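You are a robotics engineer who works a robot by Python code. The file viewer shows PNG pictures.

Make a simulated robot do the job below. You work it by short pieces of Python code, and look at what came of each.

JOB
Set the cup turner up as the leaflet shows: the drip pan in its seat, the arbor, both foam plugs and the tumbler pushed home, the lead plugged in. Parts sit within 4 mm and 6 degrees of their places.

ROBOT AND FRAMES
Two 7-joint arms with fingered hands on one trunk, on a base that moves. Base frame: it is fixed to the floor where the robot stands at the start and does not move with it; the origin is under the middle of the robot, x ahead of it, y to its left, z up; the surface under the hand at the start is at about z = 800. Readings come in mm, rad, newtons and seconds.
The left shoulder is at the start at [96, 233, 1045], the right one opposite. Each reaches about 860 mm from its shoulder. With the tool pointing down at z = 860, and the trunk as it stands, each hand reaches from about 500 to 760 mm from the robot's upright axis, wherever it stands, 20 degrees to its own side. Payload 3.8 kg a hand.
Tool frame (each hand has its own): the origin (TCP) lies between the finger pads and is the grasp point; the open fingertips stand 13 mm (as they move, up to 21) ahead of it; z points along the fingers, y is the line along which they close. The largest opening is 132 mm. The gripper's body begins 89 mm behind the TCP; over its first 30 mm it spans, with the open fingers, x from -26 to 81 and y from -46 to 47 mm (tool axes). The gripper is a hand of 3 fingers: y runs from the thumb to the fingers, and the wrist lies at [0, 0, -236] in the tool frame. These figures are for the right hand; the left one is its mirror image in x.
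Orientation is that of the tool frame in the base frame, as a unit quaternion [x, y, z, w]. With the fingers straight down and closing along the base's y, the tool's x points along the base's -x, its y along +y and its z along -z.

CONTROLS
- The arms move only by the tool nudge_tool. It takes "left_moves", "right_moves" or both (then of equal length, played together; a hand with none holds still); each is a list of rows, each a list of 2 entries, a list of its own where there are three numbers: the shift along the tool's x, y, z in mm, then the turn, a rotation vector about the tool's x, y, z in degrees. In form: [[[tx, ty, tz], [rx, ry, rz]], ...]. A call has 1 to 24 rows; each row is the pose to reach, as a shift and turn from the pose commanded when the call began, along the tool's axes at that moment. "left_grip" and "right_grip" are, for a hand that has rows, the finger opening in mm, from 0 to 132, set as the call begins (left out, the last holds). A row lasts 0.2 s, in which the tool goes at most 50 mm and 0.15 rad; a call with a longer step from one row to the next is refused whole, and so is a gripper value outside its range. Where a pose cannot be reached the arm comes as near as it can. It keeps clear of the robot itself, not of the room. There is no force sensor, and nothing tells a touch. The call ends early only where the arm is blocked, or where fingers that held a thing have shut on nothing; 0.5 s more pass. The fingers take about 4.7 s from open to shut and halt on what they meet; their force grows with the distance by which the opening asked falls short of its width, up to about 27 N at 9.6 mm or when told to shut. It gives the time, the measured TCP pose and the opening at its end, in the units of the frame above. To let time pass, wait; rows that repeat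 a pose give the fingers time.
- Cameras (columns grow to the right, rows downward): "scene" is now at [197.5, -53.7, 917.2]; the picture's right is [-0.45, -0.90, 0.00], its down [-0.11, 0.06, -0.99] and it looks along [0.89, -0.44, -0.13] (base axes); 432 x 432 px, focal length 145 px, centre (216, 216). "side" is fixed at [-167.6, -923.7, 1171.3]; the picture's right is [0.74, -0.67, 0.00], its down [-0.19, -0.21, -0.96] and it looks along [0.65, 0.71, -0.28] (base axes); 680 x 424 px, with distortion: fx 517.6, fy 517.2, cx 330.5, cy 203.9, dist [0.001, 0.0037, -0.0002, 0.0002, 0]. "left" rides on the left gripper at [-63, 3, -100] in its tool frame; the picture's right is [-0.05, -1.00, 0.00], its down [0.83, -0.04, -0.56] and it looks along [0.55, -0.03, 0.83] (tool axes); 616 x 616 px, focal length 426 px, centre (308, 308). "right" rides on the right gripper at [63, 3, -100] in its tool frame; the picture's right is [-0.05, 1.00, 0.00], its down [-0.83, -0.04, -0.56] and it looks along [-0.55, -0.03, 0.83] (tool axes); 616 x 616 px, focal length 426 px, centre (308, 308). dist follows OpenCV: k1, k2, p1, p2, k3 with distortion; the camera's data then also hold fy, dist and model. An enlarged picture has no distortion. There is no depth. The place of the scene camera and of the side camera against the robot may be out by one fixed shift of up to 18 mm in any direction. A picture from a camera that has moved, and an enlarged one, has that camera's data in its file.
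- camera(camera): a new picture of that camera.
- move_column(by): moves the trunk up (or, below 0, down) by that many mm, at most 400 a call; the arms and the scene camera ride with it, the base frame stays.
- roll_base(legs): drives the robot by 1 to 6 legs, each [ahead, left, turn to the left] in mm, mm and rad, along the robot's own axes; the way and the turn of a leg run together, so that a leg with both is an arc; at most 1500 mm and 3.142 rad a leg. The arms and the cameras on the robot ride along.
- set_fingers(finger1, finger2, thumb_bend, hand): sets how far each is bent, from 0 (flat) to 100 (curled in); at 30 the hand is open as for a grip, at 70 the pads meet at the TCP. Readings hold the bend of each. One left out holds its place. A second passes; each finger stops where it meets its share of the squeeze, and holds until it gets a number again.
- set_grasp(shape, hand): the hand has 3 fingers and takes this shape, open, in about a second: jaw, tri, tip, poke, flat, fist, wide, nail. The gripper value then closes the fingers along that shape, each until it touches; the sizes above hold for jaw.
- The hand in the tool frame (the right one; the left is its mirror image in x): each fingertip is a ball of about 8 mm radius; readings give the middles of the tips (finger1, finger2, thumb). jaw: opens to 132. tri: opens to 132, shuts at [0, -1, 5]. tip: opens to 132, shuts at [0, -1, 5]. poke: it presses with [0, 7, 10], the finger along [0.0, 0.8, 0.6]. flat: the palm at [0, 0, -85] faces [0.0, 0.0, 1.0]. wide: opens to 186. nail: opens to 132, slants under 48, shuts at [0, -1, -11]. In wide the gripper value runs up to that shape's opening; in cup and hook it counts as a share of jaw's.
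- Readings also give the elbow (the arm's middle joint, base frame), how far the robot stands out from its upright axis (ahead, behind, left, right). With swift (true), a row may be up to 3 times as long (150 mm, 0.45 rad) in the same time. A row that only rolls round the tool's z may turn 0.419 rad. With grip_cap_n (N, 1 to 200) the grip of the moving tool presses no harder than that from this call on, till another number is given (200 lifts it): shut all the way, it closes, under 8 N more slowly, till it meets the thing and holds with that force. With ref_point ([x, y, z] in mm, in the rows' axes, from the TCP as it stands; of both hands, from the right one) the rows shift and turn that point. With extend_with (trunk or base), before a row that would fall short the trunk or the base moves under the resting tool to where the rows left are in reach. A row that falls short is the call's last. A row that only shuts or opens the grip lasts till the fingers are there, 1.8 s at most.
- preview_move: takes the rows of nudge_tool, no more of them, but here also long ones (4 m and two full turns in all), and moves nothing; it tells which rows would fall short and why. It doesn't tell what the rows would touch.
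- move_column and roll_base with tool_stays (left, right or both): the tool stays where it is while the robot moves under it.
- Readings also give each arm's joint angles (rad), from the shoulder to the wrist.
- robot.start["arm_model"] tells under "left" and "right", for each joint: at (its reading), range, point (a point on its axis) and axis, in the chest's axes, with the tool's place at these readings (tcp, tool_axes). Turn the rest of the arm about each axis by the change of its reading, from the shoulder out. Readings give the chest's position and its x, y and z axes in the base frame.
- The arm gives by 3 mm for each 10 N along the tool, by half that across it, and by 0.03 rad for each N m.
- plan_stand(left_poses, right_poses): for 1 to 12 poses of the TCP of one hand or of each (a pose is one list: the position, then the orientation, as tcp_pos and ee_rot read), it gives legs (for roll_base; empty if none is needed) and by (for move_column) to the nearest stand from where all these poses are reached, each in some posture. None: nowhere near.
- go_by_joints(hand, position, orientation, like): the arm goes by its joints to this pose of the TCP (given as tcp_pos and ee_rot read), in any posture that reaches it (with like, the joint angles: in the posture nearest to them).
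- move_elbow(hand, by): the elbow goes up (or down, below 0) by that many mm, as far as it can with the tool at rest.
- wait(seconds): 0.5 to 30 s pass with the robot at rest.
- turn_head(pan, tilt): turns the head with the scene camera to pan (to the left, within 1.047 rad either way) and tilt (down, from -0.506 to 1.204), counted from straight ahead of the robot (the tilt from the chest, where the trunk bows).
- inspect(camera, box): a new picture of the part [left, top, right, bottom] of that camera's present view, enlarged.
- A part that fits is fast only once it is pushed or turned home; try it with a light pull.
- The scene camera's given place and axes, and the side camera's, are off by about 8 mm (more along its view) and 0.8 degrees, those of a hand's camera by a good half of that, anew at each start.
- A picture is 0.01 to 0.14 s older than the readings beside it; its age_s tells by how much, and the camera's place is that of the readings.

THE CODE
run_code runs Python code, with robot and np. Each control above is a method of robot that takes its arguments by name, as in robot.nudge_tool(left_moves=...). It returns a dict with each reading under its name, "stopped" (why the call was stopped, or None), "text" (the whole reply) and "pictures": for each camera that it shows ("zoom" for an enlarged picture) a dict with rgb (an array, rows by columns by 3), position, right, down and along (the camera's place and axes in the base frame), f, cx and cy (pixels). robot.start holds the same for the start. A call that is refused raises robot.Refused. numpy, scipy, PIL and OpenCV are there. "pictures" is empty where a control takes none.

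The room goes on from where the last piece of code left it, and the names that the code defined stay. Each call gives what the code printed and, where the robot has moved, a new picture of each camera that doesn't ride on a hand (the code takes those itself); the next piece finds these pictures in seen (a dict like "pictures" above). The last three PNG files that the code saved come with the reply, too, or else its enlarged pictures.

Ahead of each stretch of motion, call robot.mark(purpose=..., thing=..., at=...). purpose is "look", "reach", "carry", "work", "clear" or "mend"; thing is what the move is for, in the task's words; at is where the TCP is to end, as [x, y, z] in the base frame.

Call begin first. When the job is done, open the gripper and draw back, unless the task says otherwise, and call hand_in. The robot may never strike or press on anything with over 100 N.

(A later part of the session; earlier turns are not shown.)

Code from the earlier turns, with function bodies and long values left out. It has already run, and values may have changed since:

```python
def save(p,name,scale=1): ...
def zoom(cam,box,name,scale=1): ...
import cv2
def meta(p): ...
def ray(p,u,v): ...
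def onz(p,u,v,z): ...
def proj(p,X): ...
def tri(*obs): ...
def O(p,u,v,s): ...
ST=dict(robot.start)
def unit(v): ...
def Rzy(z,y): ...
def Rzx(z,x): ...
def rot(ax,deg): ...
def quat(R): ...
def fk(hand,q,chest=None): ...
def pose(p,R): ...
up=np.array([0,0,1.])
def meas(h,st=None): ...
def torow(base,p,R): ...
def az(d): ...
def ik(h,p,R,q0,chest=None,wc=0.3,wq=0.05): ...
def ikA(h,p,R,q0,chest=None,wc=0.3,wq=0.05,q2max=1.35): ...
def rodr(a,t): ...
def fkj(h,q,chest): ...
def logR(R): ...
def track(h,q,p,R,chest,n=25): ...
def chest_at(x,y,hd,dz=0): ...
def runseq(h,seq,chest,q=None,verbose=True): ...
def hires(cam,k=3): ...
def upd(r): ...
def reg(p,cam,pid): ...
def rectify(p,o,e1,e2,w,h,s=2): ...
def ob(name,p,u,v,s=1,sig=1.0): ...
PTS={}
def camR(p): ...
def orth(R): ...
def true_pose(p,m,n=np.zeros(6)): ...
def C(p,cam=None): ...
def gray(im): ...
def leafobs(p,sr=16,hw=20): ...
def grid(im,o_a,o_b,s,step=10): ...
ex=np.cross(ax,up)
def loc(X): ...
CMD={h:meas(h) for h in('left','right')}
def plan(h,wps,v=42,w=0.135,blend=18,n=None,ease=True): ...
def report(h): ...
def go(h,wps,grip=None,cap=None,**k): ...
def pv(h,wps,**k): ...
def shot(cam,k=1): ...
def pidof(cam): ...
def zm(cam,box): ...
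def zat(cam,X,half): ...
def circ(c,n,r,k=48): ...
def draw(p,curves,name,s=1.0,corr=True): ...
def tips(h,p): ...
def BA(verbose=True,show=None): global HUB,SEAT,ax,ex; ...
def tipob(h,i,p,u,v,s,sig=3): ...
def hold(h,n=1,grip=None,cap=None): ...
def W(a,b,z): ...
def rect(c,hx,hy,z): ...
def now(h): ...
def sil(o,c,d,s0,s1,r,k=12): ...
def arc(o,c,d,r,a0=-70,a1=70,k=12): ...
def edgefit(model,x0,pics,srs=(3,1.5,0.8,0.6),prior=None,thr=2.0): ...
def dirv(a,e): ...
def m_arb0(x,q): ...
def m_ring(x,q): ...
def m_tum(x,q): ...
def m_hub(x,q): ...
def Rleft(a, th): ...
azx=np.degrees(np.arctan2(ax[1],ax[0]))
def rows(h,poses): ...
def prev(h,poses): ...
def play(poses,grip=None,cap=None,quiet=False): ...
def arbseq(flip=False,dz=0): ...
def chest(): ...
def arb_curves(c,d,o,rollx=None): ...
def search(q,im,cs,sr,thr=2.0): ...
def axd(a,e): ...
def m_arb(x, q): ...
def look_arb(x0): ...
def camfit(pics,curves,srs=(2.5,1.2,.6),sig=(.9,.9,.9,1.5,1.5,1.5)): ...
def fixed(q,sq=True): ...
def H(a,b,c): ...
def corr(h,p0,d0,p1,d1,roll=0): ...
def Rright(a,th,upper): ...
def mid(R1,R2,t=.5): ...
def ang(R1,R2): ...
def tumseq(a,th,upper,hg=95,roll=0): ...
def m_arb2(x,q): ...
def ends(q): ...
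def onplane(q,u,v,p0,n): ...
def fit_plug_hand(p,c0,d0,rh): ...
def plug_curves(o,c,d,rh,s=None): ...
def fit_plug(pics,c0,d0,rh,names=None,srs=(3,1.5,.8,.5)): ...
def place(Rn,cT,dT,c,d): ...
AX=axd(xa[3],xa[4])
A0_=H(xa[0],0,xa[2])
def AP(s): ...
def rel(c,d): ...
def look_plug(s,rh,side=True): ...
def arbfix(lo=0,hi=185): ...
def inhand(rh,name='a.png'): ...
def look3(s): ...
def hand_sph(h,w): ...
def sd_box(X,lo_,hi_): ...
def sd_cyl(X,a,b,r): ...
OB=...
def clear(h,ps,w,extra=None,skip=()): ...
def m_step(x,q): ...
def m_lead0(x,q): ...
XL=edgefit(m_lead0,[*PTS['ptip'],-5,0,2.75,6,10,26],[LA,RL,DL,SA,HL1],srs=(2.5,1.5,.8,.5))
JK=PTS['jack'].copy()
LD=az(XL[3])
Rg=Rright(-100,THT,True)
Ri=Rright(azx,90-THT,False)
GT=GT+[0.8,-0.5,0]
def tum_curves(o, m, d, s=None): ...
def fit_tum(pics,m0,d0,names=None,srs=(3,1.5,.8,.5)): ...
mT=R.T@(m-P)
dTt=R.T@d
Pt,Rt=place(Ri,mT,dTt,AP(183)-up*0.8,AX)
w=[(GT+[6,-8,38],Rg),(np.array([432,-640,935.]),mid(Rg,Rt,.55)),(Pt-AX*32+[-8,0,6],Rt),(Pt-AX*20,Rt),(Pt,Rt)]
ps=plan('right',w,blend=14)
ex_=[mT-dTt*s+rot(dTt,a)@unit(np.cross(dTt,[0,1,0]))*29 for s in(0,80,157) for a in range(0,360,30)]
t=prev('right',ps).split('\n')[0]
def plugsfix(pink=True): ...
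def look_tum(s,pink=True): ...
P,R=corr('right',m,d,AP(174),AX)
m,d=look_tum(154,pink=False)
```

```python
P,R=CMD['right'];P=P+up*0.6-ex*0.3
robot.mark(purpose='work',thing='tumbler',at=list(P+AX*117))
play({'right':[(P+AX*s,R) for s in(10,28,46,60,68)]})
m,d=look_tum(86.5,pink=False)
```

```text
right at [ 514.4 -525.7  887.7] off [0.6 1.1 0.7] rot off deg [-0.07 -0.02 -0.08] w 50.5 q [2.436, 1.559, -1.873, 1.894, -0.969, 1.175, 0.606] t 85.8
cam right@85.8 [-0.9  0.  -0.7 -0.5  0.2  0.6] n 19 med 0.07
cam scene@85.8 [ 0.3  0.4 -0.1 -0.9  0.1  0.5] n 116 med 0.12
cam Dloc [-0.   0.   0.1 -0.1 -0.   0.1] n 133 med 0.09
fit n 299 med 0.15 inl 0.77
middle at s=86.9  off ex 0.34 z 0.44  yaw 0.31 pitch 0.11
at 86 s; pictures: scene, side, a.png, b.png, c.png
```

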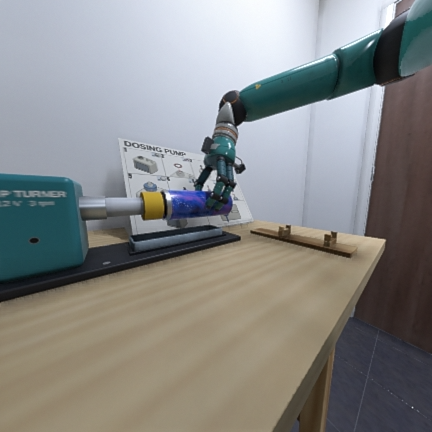

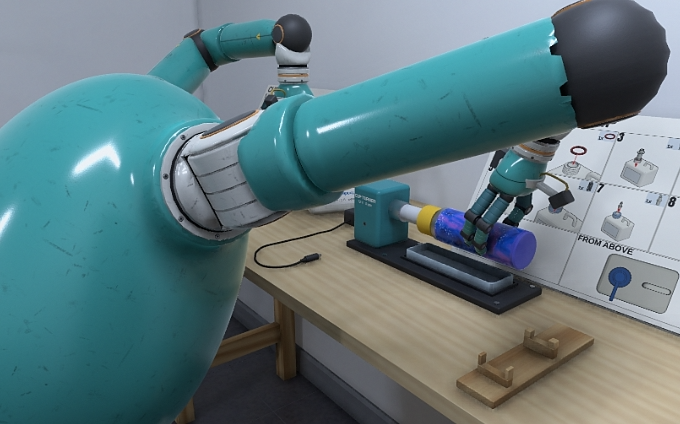

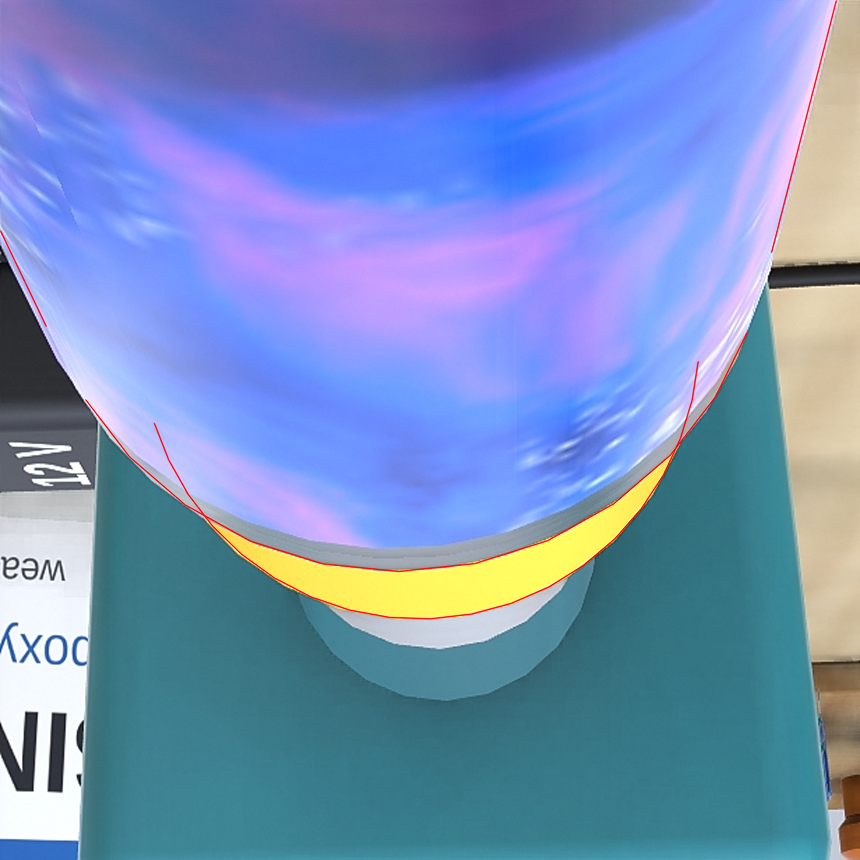

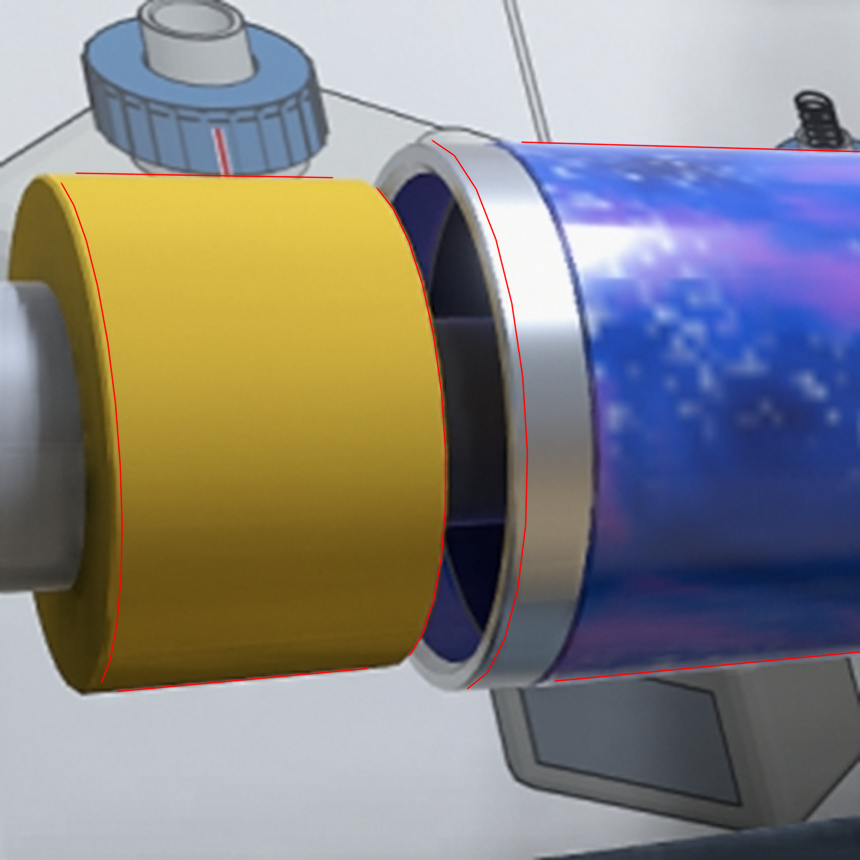

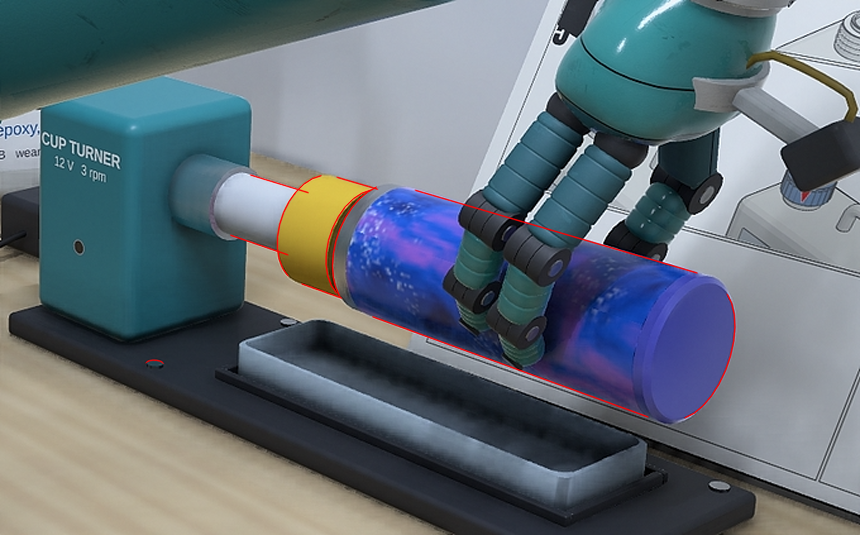

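```python
P,R=CMD['right'];P=P-up*0.45-ex*0.25
robot.mark(purpose='work',thing='tumbler',at=list(P+AX*53))
ok=play({'right':[(P+AX*s,R) for s in(4,8,14)]})
lag=(CMD['right'][0]-meas('right')[0])@AX;print('lag',lag)
def hubfix(q):
    o=q['position'];return fixed(q)+sil(o,A0_,-AX,3,25,15)
def look_tum2(s):
    S1_=zat('scene',W(0,-80,880),80);D1_=zat('side',AP(90),62);D1_['pid']='Dloc'
    camfit([S1_],hubfix);camfit([D1_],hubfix,srs=(1.2,.6),sig=(.5,.5,.5,.5,.5,.5))
    m,d=fit_tum([S1_,D1_],AP(s),AX,['b.png','c.png']);rel(m,d);return m,d
if ok and lag<2.5:
    play({'right':[(P+AX*s,R) for s in(24,35,43,47.5,50.5,53)]})
    m,d=look_tum2(37);save(shot('right',2),'a.png',.7)
```

```text
right at [ 516.1 -513.5  887.5] off [ 1.3 -0.6  1. ] rot off deg [ 0.03  0.07 -0.15] w 50.5 q [2.478, 1.532, -1.916, 1.904, -0.96, 1.147, 0.628] t 86.8
lag 0.5345462036957497
right at [ 519.6 -476.9  887.5] off [ 1.3 -2.9  1. ] rot off deg [ 0.02 -0.09 -0.18] w 50.5 q [2.478, 1.456, -1.892, 1.936, -0.974, 1.1, 0.733] t 88.1
cam scene@88.1 [ 0.6 -0.  -0.2 -1.1  0.   0.8] n 87 med 0.14
cam Dloc [-0.1  0.  -0.1  0.   0.1  0.1] n 86 med 0.08
fit n 163 med 0.19 inl 0.69
middle at s=36.3  off ex 0.23 z -0.84  yaw 0.30 pitch -0.09
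at 88 s; pictures: scene, side, b.png, c.png, a.png
```

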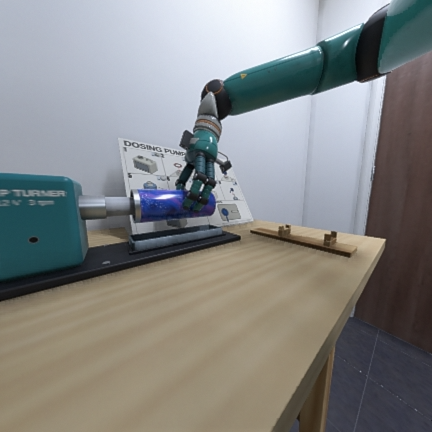

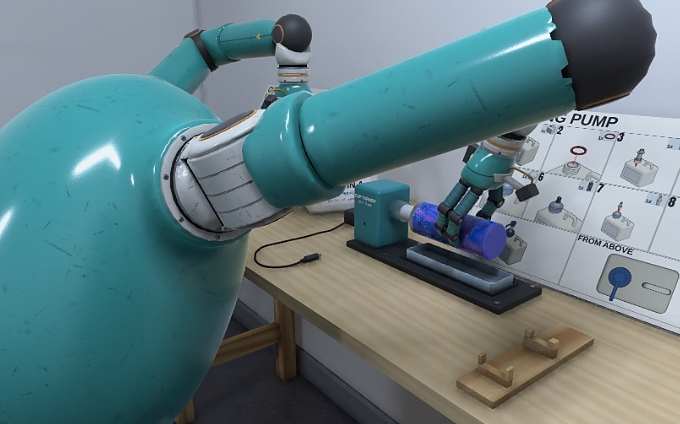

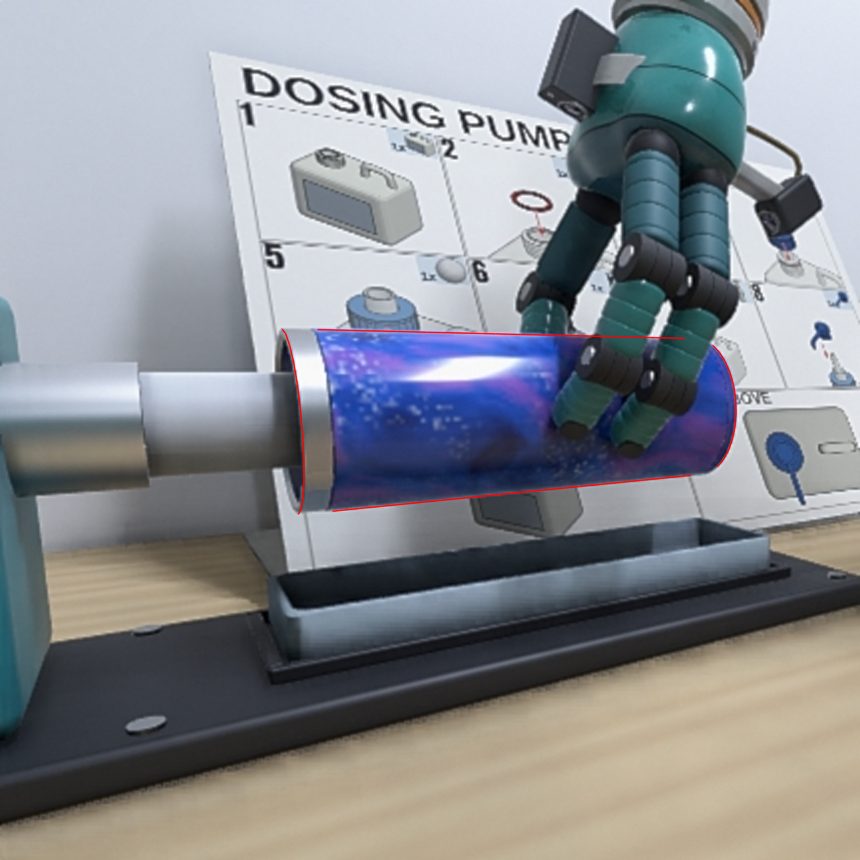

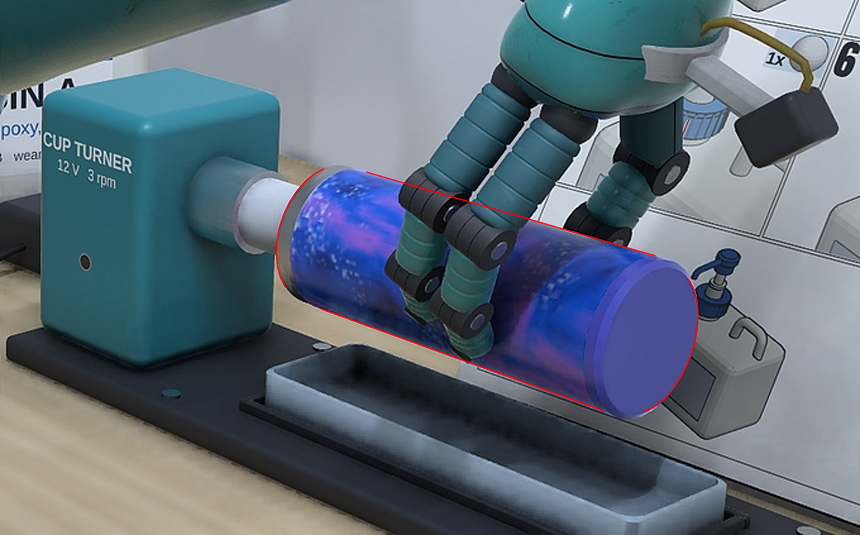

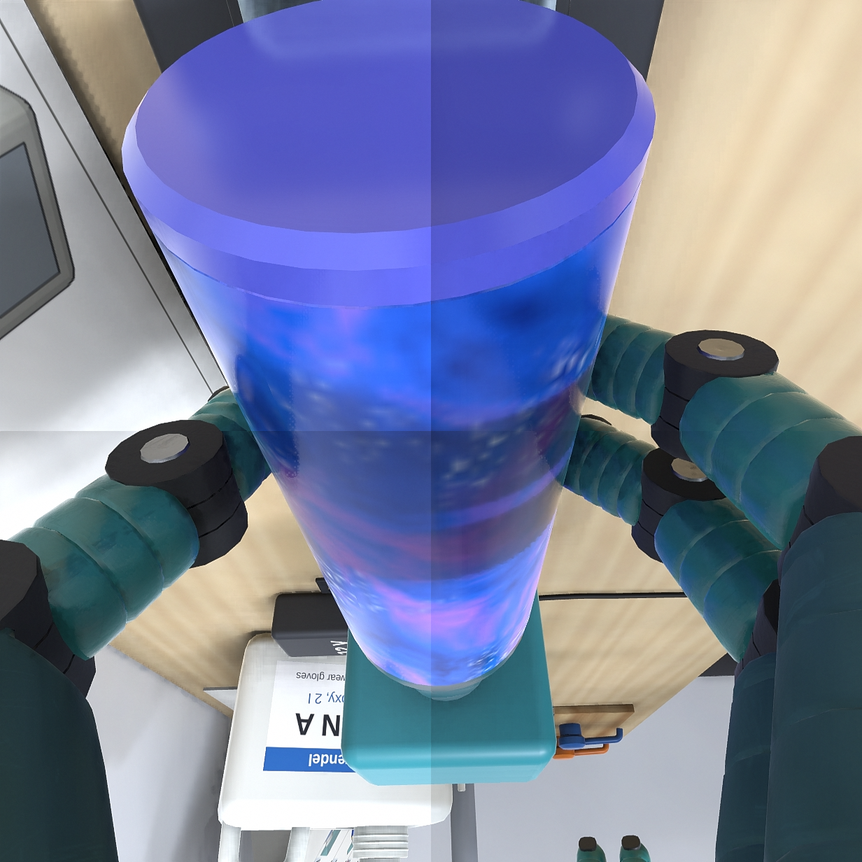

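```python
Da=zm('side',[395,170,525,270])
P,R=CMD['right']
robot.mark(purpose='work',thing='tumbler',at=list(P-AX*7.5))
play({'right':[(P-AX*s,R) for s in(1.5,3,5,7.5)]},{'right':0},cap=3)
m,d=look_tum2(37);save(shot('right',2),'a.png',.7)
Db=zm('side',[395,170,525,270])
e=proj(C(Db),AP(193)).astype(int);g=lambda p:np.asarray(p['rgb']).astype(np.float32).mean(2)[e[1]-60:e[1]+70,e[0]-10:e[0]+60].copy()
print('shift of the closed end px',cv2.phaseCorrelate(g(Da),g(Db)))
```

```text
right at [ 518.4 -481.7  887.1] off [ 0.8 -0.2  0.6] rot off deg [ 0.02 -0.09 -0.18] w 53.1 q [2.473, 1.47, -1.89, 1.932, -0.972, 1.108, 0.714] t 89.5
cam scene@89.5 [ 1.1 -0.1 -0.2 -1.  -0.1  0.9] n 87 med 0.16
cam Dloc [-0.1  0.  -0.1  0.   0.1  0.1] n 87 med 0.06
fit n 144 med 0.24 inl 0.65
middle at s=39.1  off ex 0.68 z -0.57  yaw 1.22 pitch -0.07
shift of the closed end px ((0.13669554878880774, 0.6672400989893816), 0.4652691994184329)
at 90 s; pictures: scene, side, b.png, c.png, a.png
```

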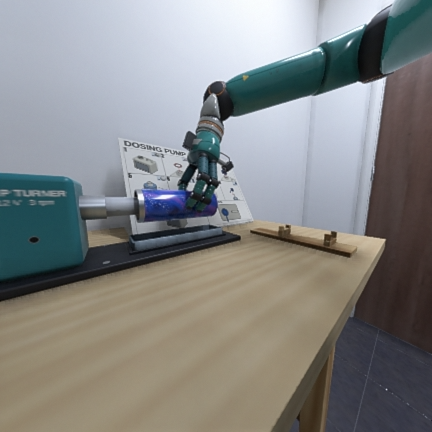

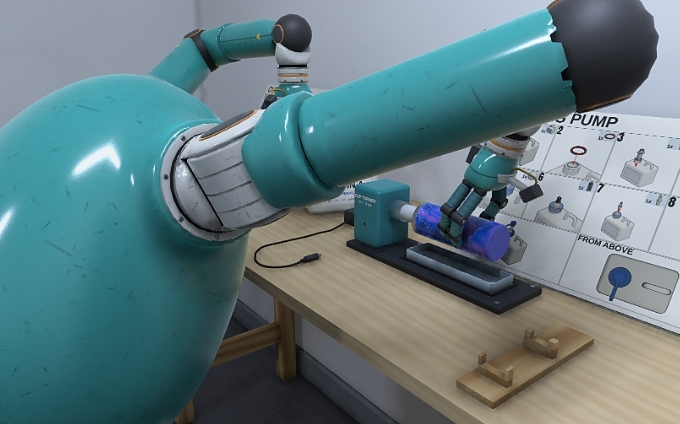

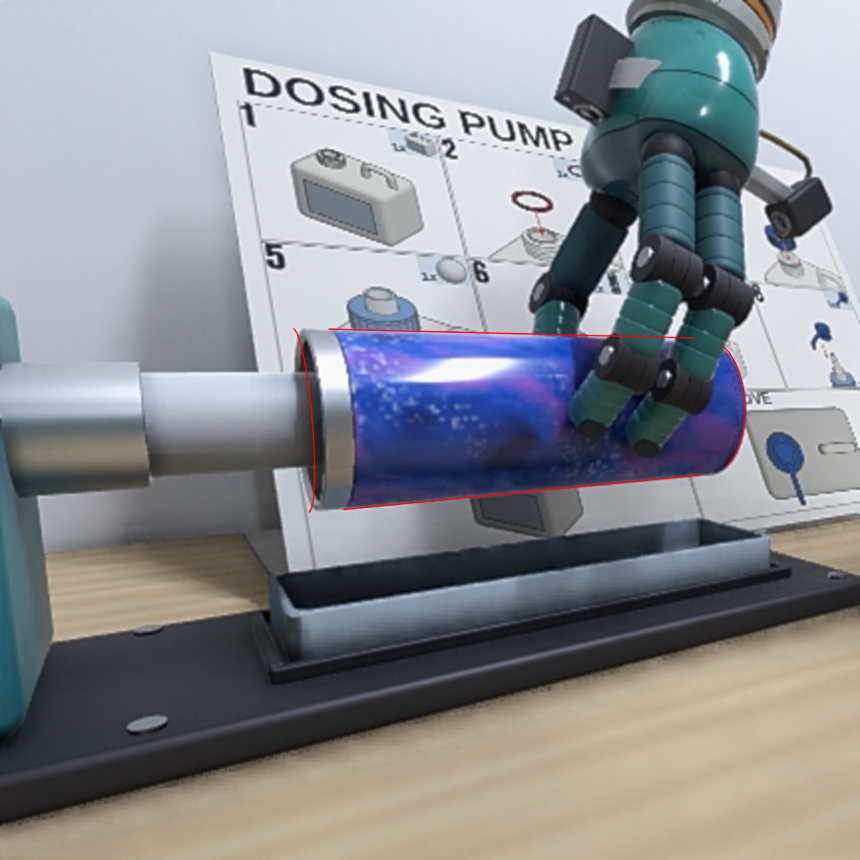

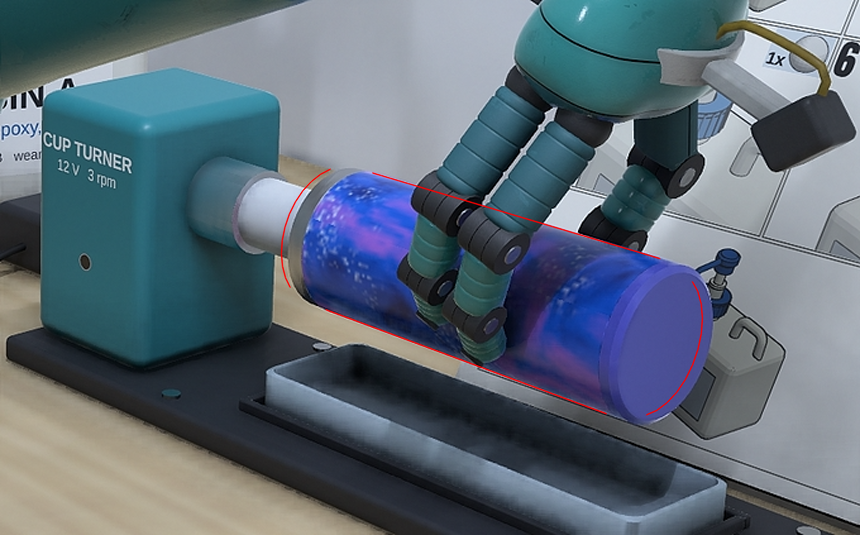

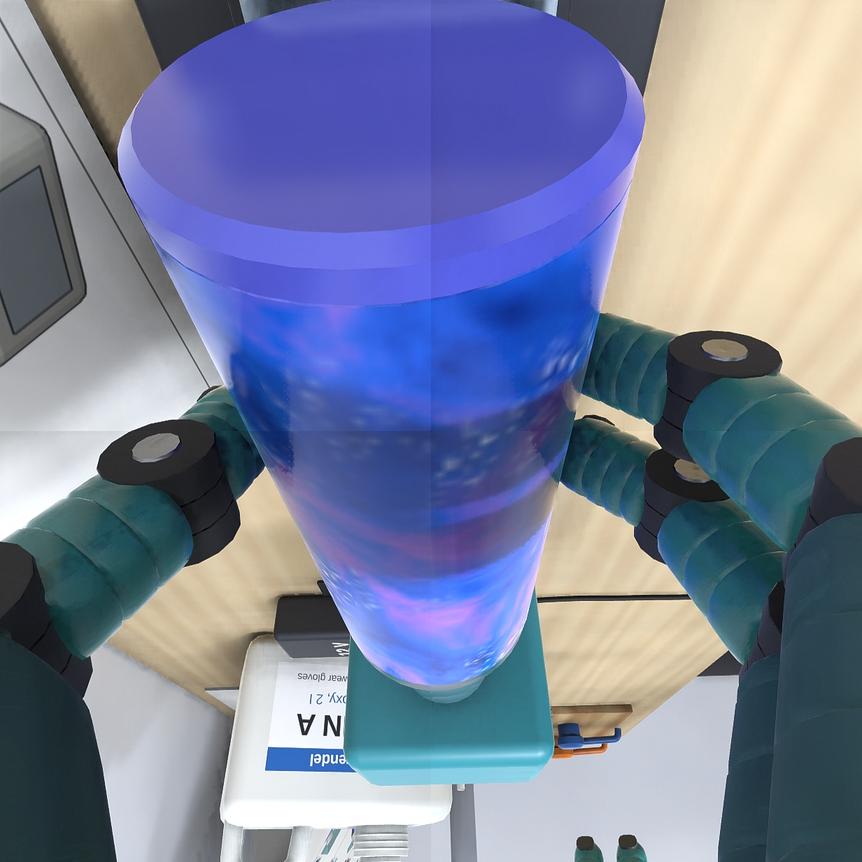

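```python
P,R=CMD['right'];P=P+up*0.4
robot.mark(purpose='work',thing='tumbler',at=list(P+AX*11))
play({'right':[(P+AX*s,R) for s in(0.5,3,6,8.5,11,11)]},{'right':0},cap=200)
m,d=look_tum2(36);save(shot('right',2),'a.png',.7)
```

```text
right at [ 519.1 -475.2  887.1] off [ 0.5 -4.7  0.2] rot off deg [-0.05 -0.01 -0.17] w 50.5 q [2.473, 1.45, -1.883, 1.936, -0.977, 1.101, 0.738] t 90.9
cam scene@90.9 [ 0.5 -0.2 -0.2 -0.6  0.   0.5] n 88 med 0.12
cam Dloc [-0.1  0.  -0.1  0.   0.1  0.1] n 87 med 0.07
fit n 165 med 0.18 inl 0.68
middle at s=35.5  off ex 0.09 z -0.33  yaw 0.08 pitch 0.08
at 91 s; pictures: scene, side, b.png, c.png, a.png
```

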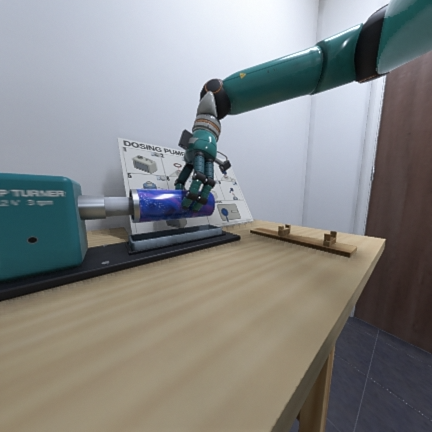

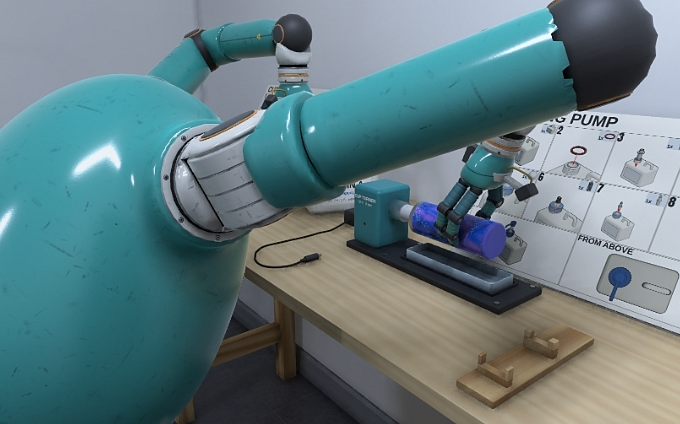

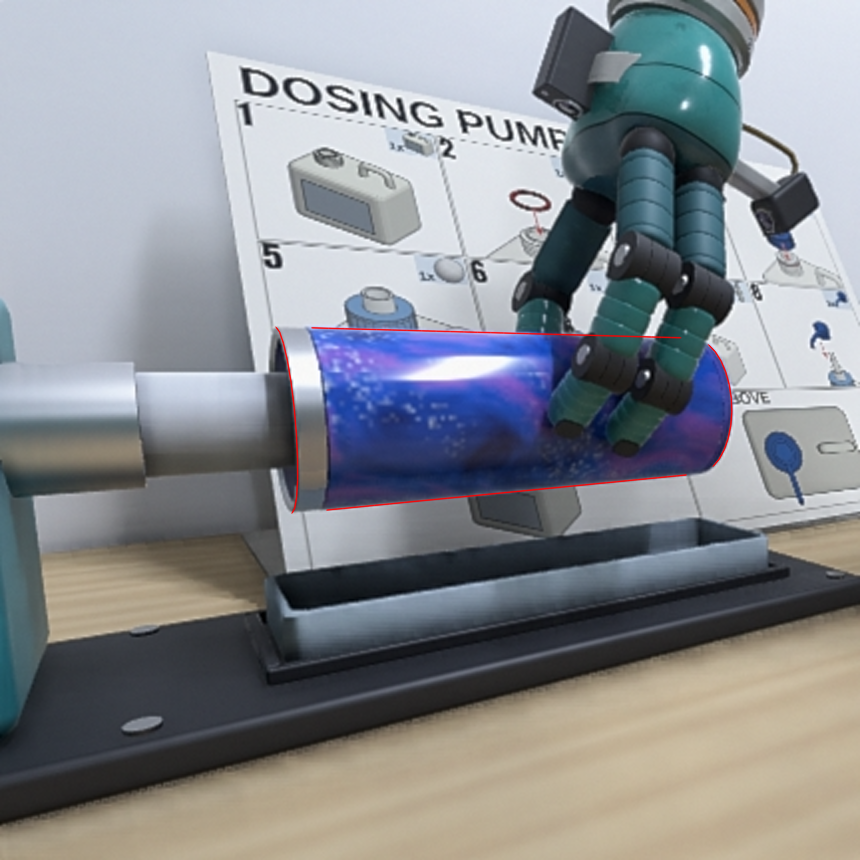

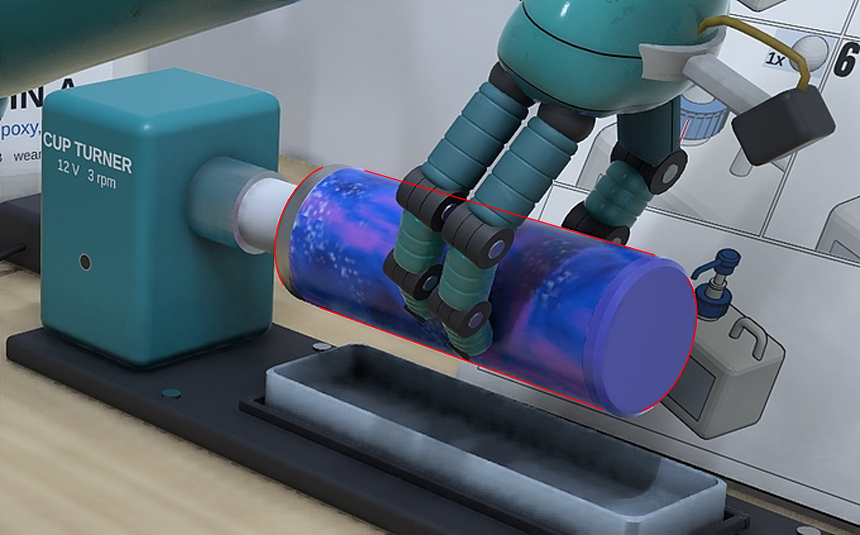

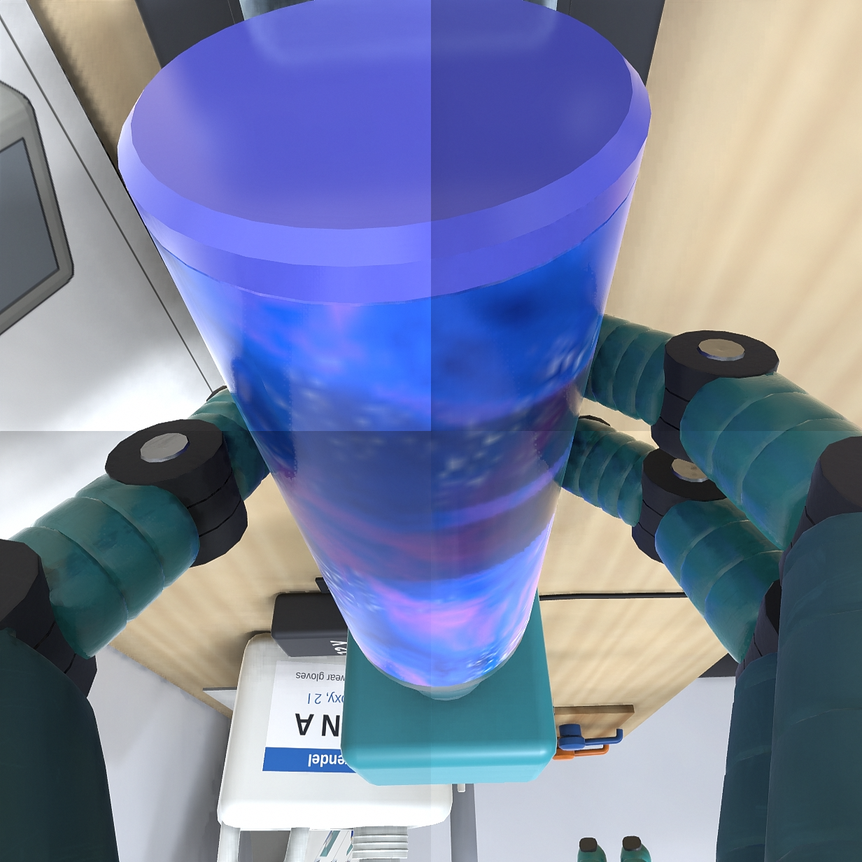

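```python
P,R=CMD['right']
robot.mark(purpose='work',thing='tumbler',at=list(P-AX*9.5))
play({'right':[(P-AX*s,R) for s in(2.5,5,7,9.5)]},{'right':0},cap=3)
m,d=look_tum2(37);save(shot('right',2),'a.png',.7)
```

```text
right at [ 518.7 -475.5  887.3] off [1.  4.5 0.4] rot off deg [ 0.26 -0.05 -0.  ] w 53.1 q [2.468, 1.463, -1.88, 1.936, -0.972, 1.105, 0.724] t 92.2
cam scene@92.2 [ 1.3 -0.2 -0.2 -0.8 -0.   0.8] n 88 med 0.11
cam Dloc [-0.1  0.  -0.1  0.   0.1  0.1] n 86 med 0.09
fit n 161 med 0.19 inl 0.69
middle at s=35.3  off ex 0.34 z -0.48  yaw -0.14 pitch -0.00
at 92 s; pictures: scene, side, b.png, c.png, a.png
```

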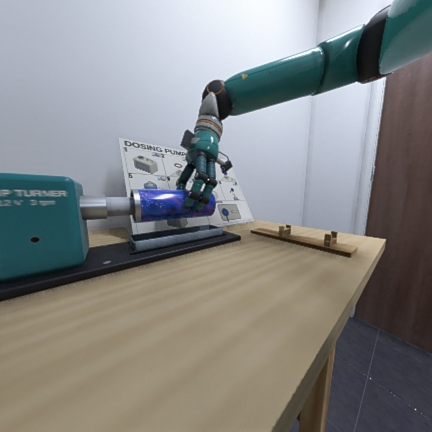

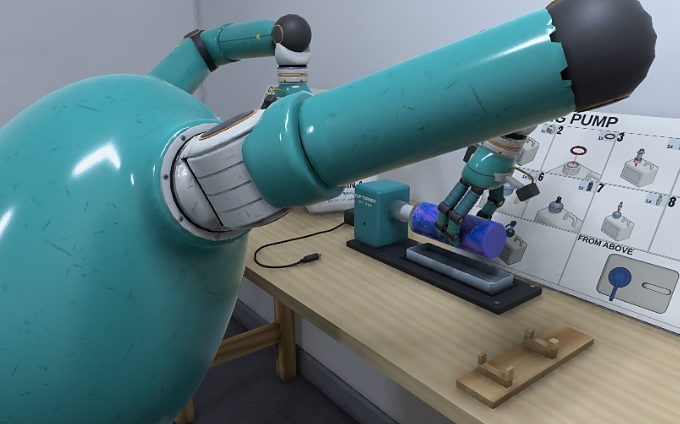

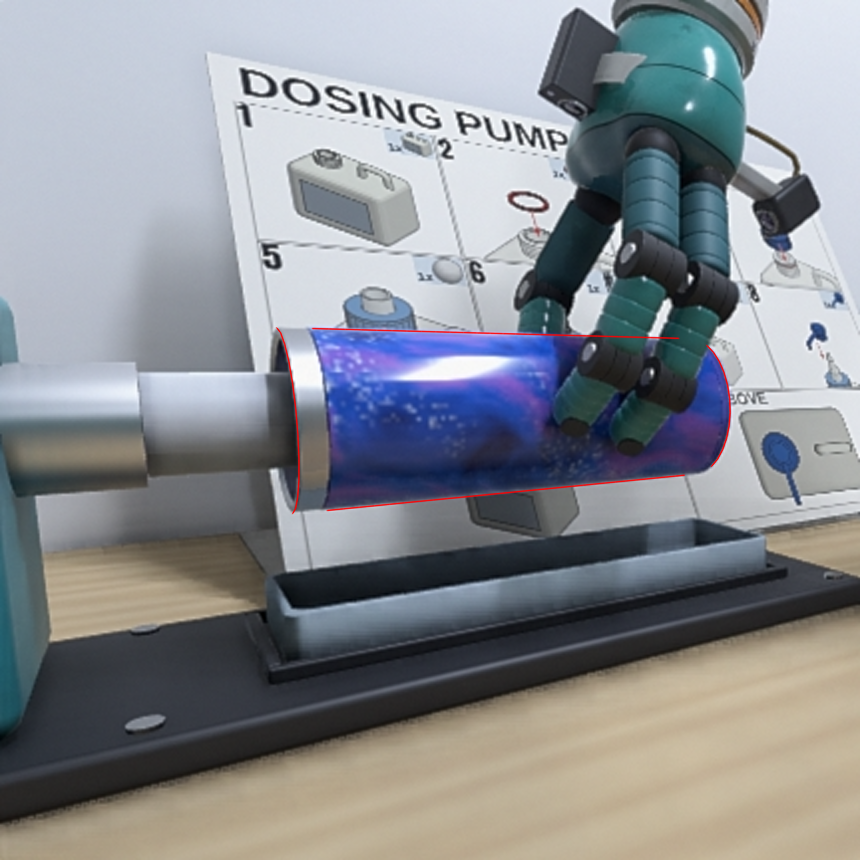

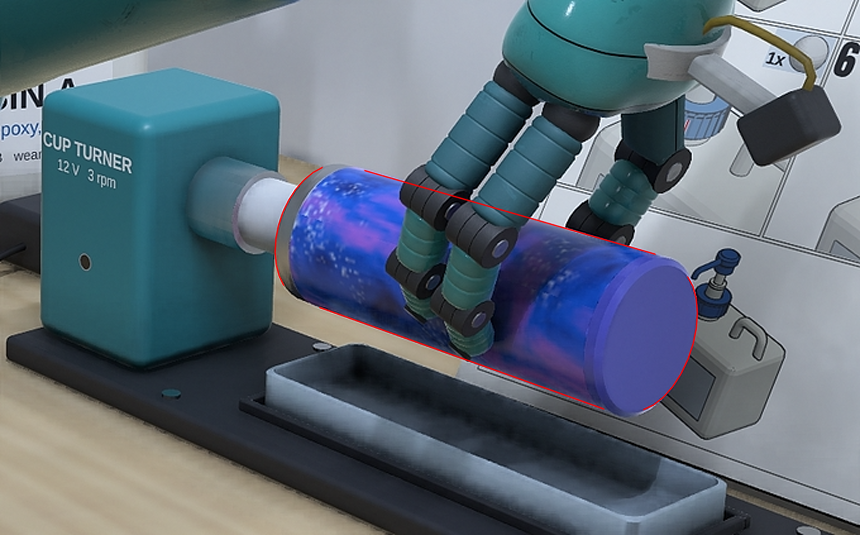

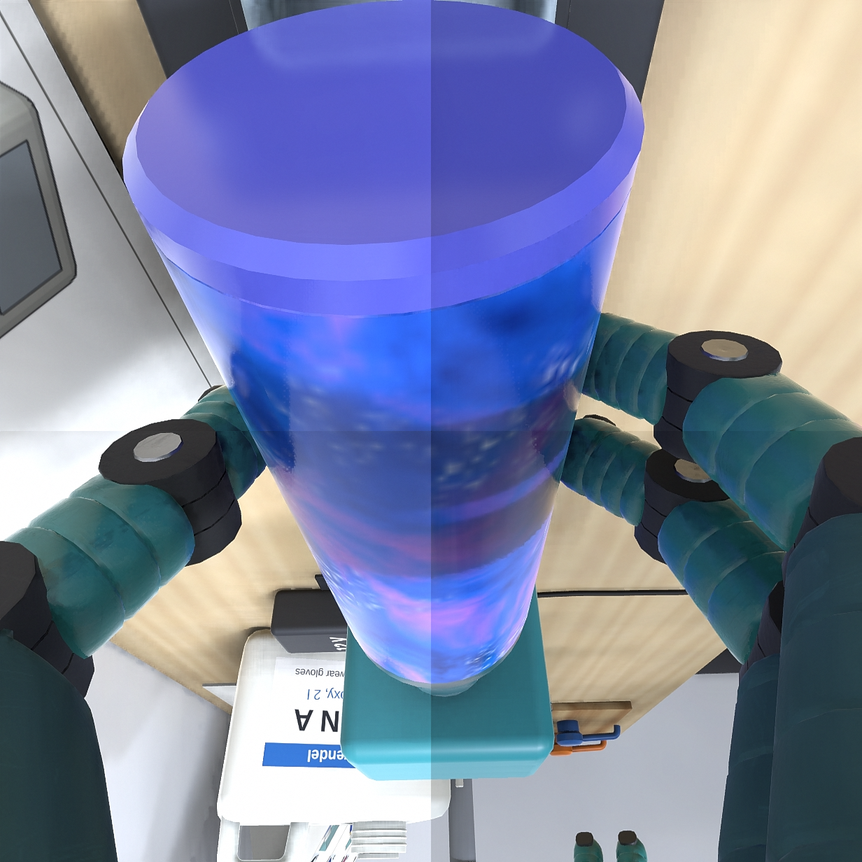

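```python
P,R=CMD['right'];P=P+AX*3
OB['tumb']=lambda X:sd_cyl(X,AP(35),AP(192),29.2)
RW=np.array([405,-560,975.])
old=CMD['right'];CMD['right']=(P+up*5,R)
ps=plan('right',[(P+up*70-AX*12,R),(RW,R)],blend=20);CMD['right']=old
clear('right',ps,68);print(prev('right',ps).split('\n')[0])
robot.mark(purpose='clear',thing='tumbler',at=list(RW))
play({'right':[(P,R),(P,R),(P+up*5,R)]+ps},{'right':95},cap=200)
m,d=look_tum2(35.5);save(shot('right',2),'a.png',.7)
```

```text
{'table': (98, 0), 'motor': (144, 0), 'plate': (86, 0), 'pan': (69, 0), 'arbor': (28, 0), 'yel': (44, 0), 'tumb': (10, 0), 'leaf': (79, 0), 'pink': (14, 0)}
every row is in reach
right at [ 405.  -559.   974.5] off [ 0.   1.  -0.5] rot off deg [ 0.02 -0.25 -0.21] w 94.6 q [2.658, 1.916, -1.765, 2.124, -0.904, 1.503, 0.695] t 94.5
cam scene@94.5 [ 0.5 -0.2 -0.2 -0.3 -0.1  0.6] n 88 med 0.13
cam Dloc [-0.1  0.  -0.1  0.   0.1  0.1] n 86 med 0.09
fit n 164 med 0.1 inl 0.81
middle at s=35.4  off ex 0.35 z -0.40  yaw 0.09 pitch 0.15
at 94 s; pictures: scene, side, b.png, c.png, a.png
```

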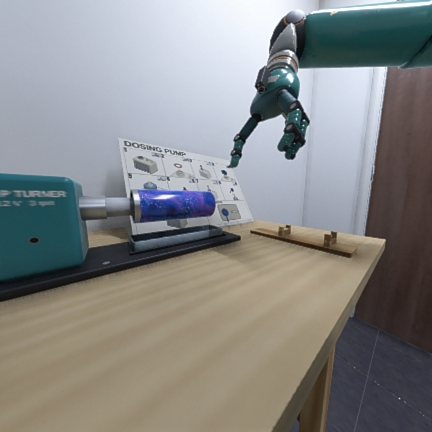

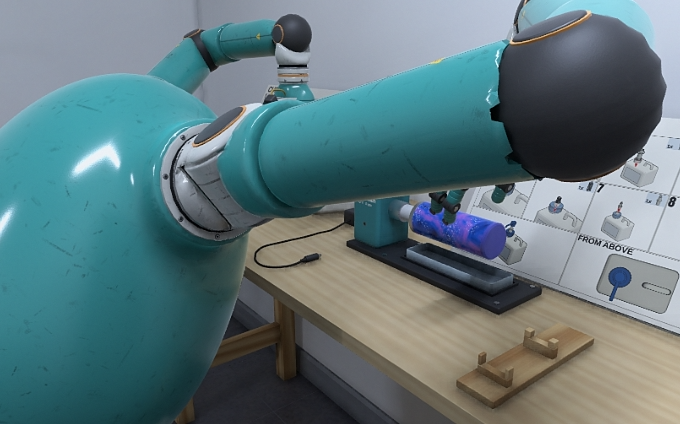

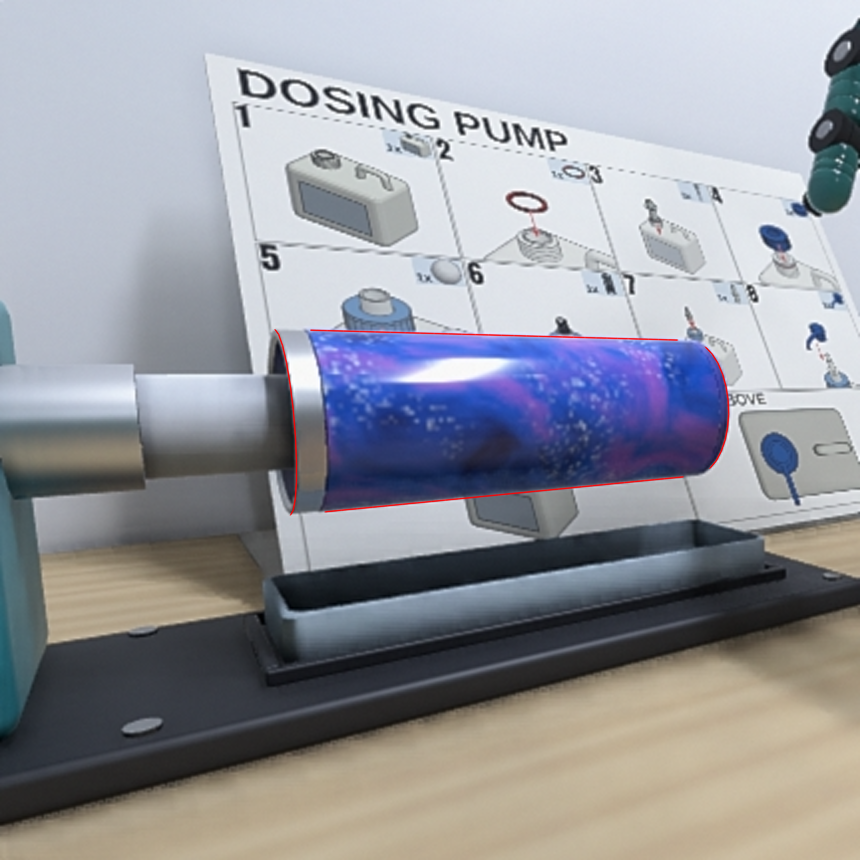

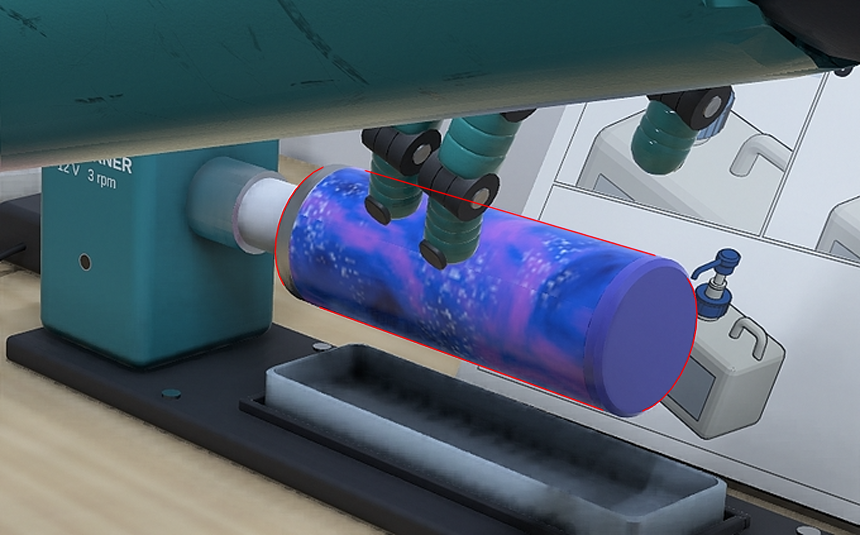

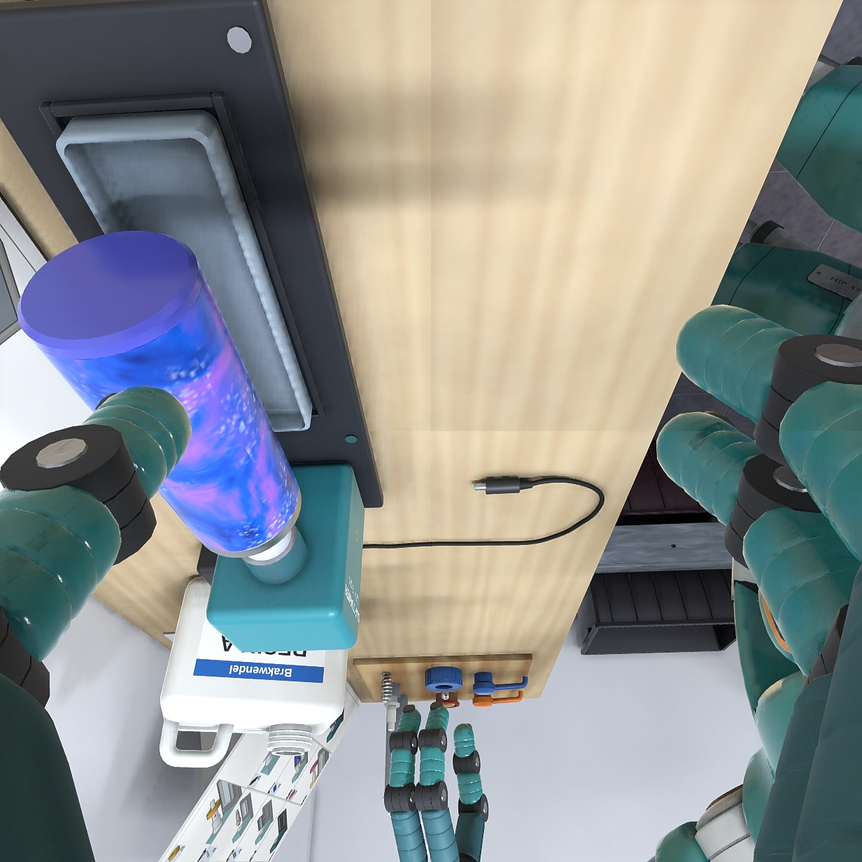

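```python
LF=XL[:3]-LD*XL[7]   # front face of the plug's body
for yw in (0,4,7):
    Rl=Rzx(-up,az(XL[3]-yw));Rj=Rzx(-up,az(azx-90-yw));GL=(LF-LD*21.5)*[1,1,0]
    print(yw,prev('left',[(GL+[20,10,900],Rzx(-up,az(0))),(GL+up*840,Rl),(GL+up*798,Rl),(GL+[10,0,830],Rl),(JK-ex*45-up*9,Rj),(JK-ex*15-up*9,Rj)]).split('\n')[0][:200])
runseq('left',[('a',GL+[20,10,900],Rzx(-up,az(0))),('b',GL+up*798,Rl),('c',JK-ex*45-up*9,Rj),('d',JK-ex*15-up*9,Rj)],chest(),np.array(ST['left_joint angles']));
```

```text
0 every row is in reach
4 left hand would fall short: row 6 (row 6: joint 7 at its end (1 is at the shoulder); short by 19.0 mm and 0.0 rad; another posture of the arm reaches the last pose; with extend_with the robot looks fo
7 left hand would fall short: row 5, 6 (row 5: joint 7 at its end (1 is at the shoulder); short by 6.0 mm and 0.0 rad; another posture of the arm reaches the last pose; with extend_with the robot looks 
   left a [ 2.21  0.91 -1.18  2.26 -1.26  1.6  -2.7 ] err 0.0 marg 0.14 elb [ 504.   45. 1119.] wr [ 402. -235. 1136.]
   left b [ 2.11  0.8  -1.42  2.34 -1.55  1.43 -2.77] err 0.0 marg 0.18 elb [ 516.   19. 1075.] wr [ 382. -245. 1034.]
   left c [ 2.12  0.81 -1.3   2.07 -1.44  1.55 -2.98] err 17.8 marg 0.02 elb [ 514.   19. 1084.] wr [ 451. -273. 1082.]
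   left d [ 2.03  0.78 -1.19  1.97 -1.49  1.65 -2.98] err 45.3 marg 0.02 elb [ 517.   20. 1055.] wr [ 481. -276. 1082.]
at 94 s; pictures: scene, side
```

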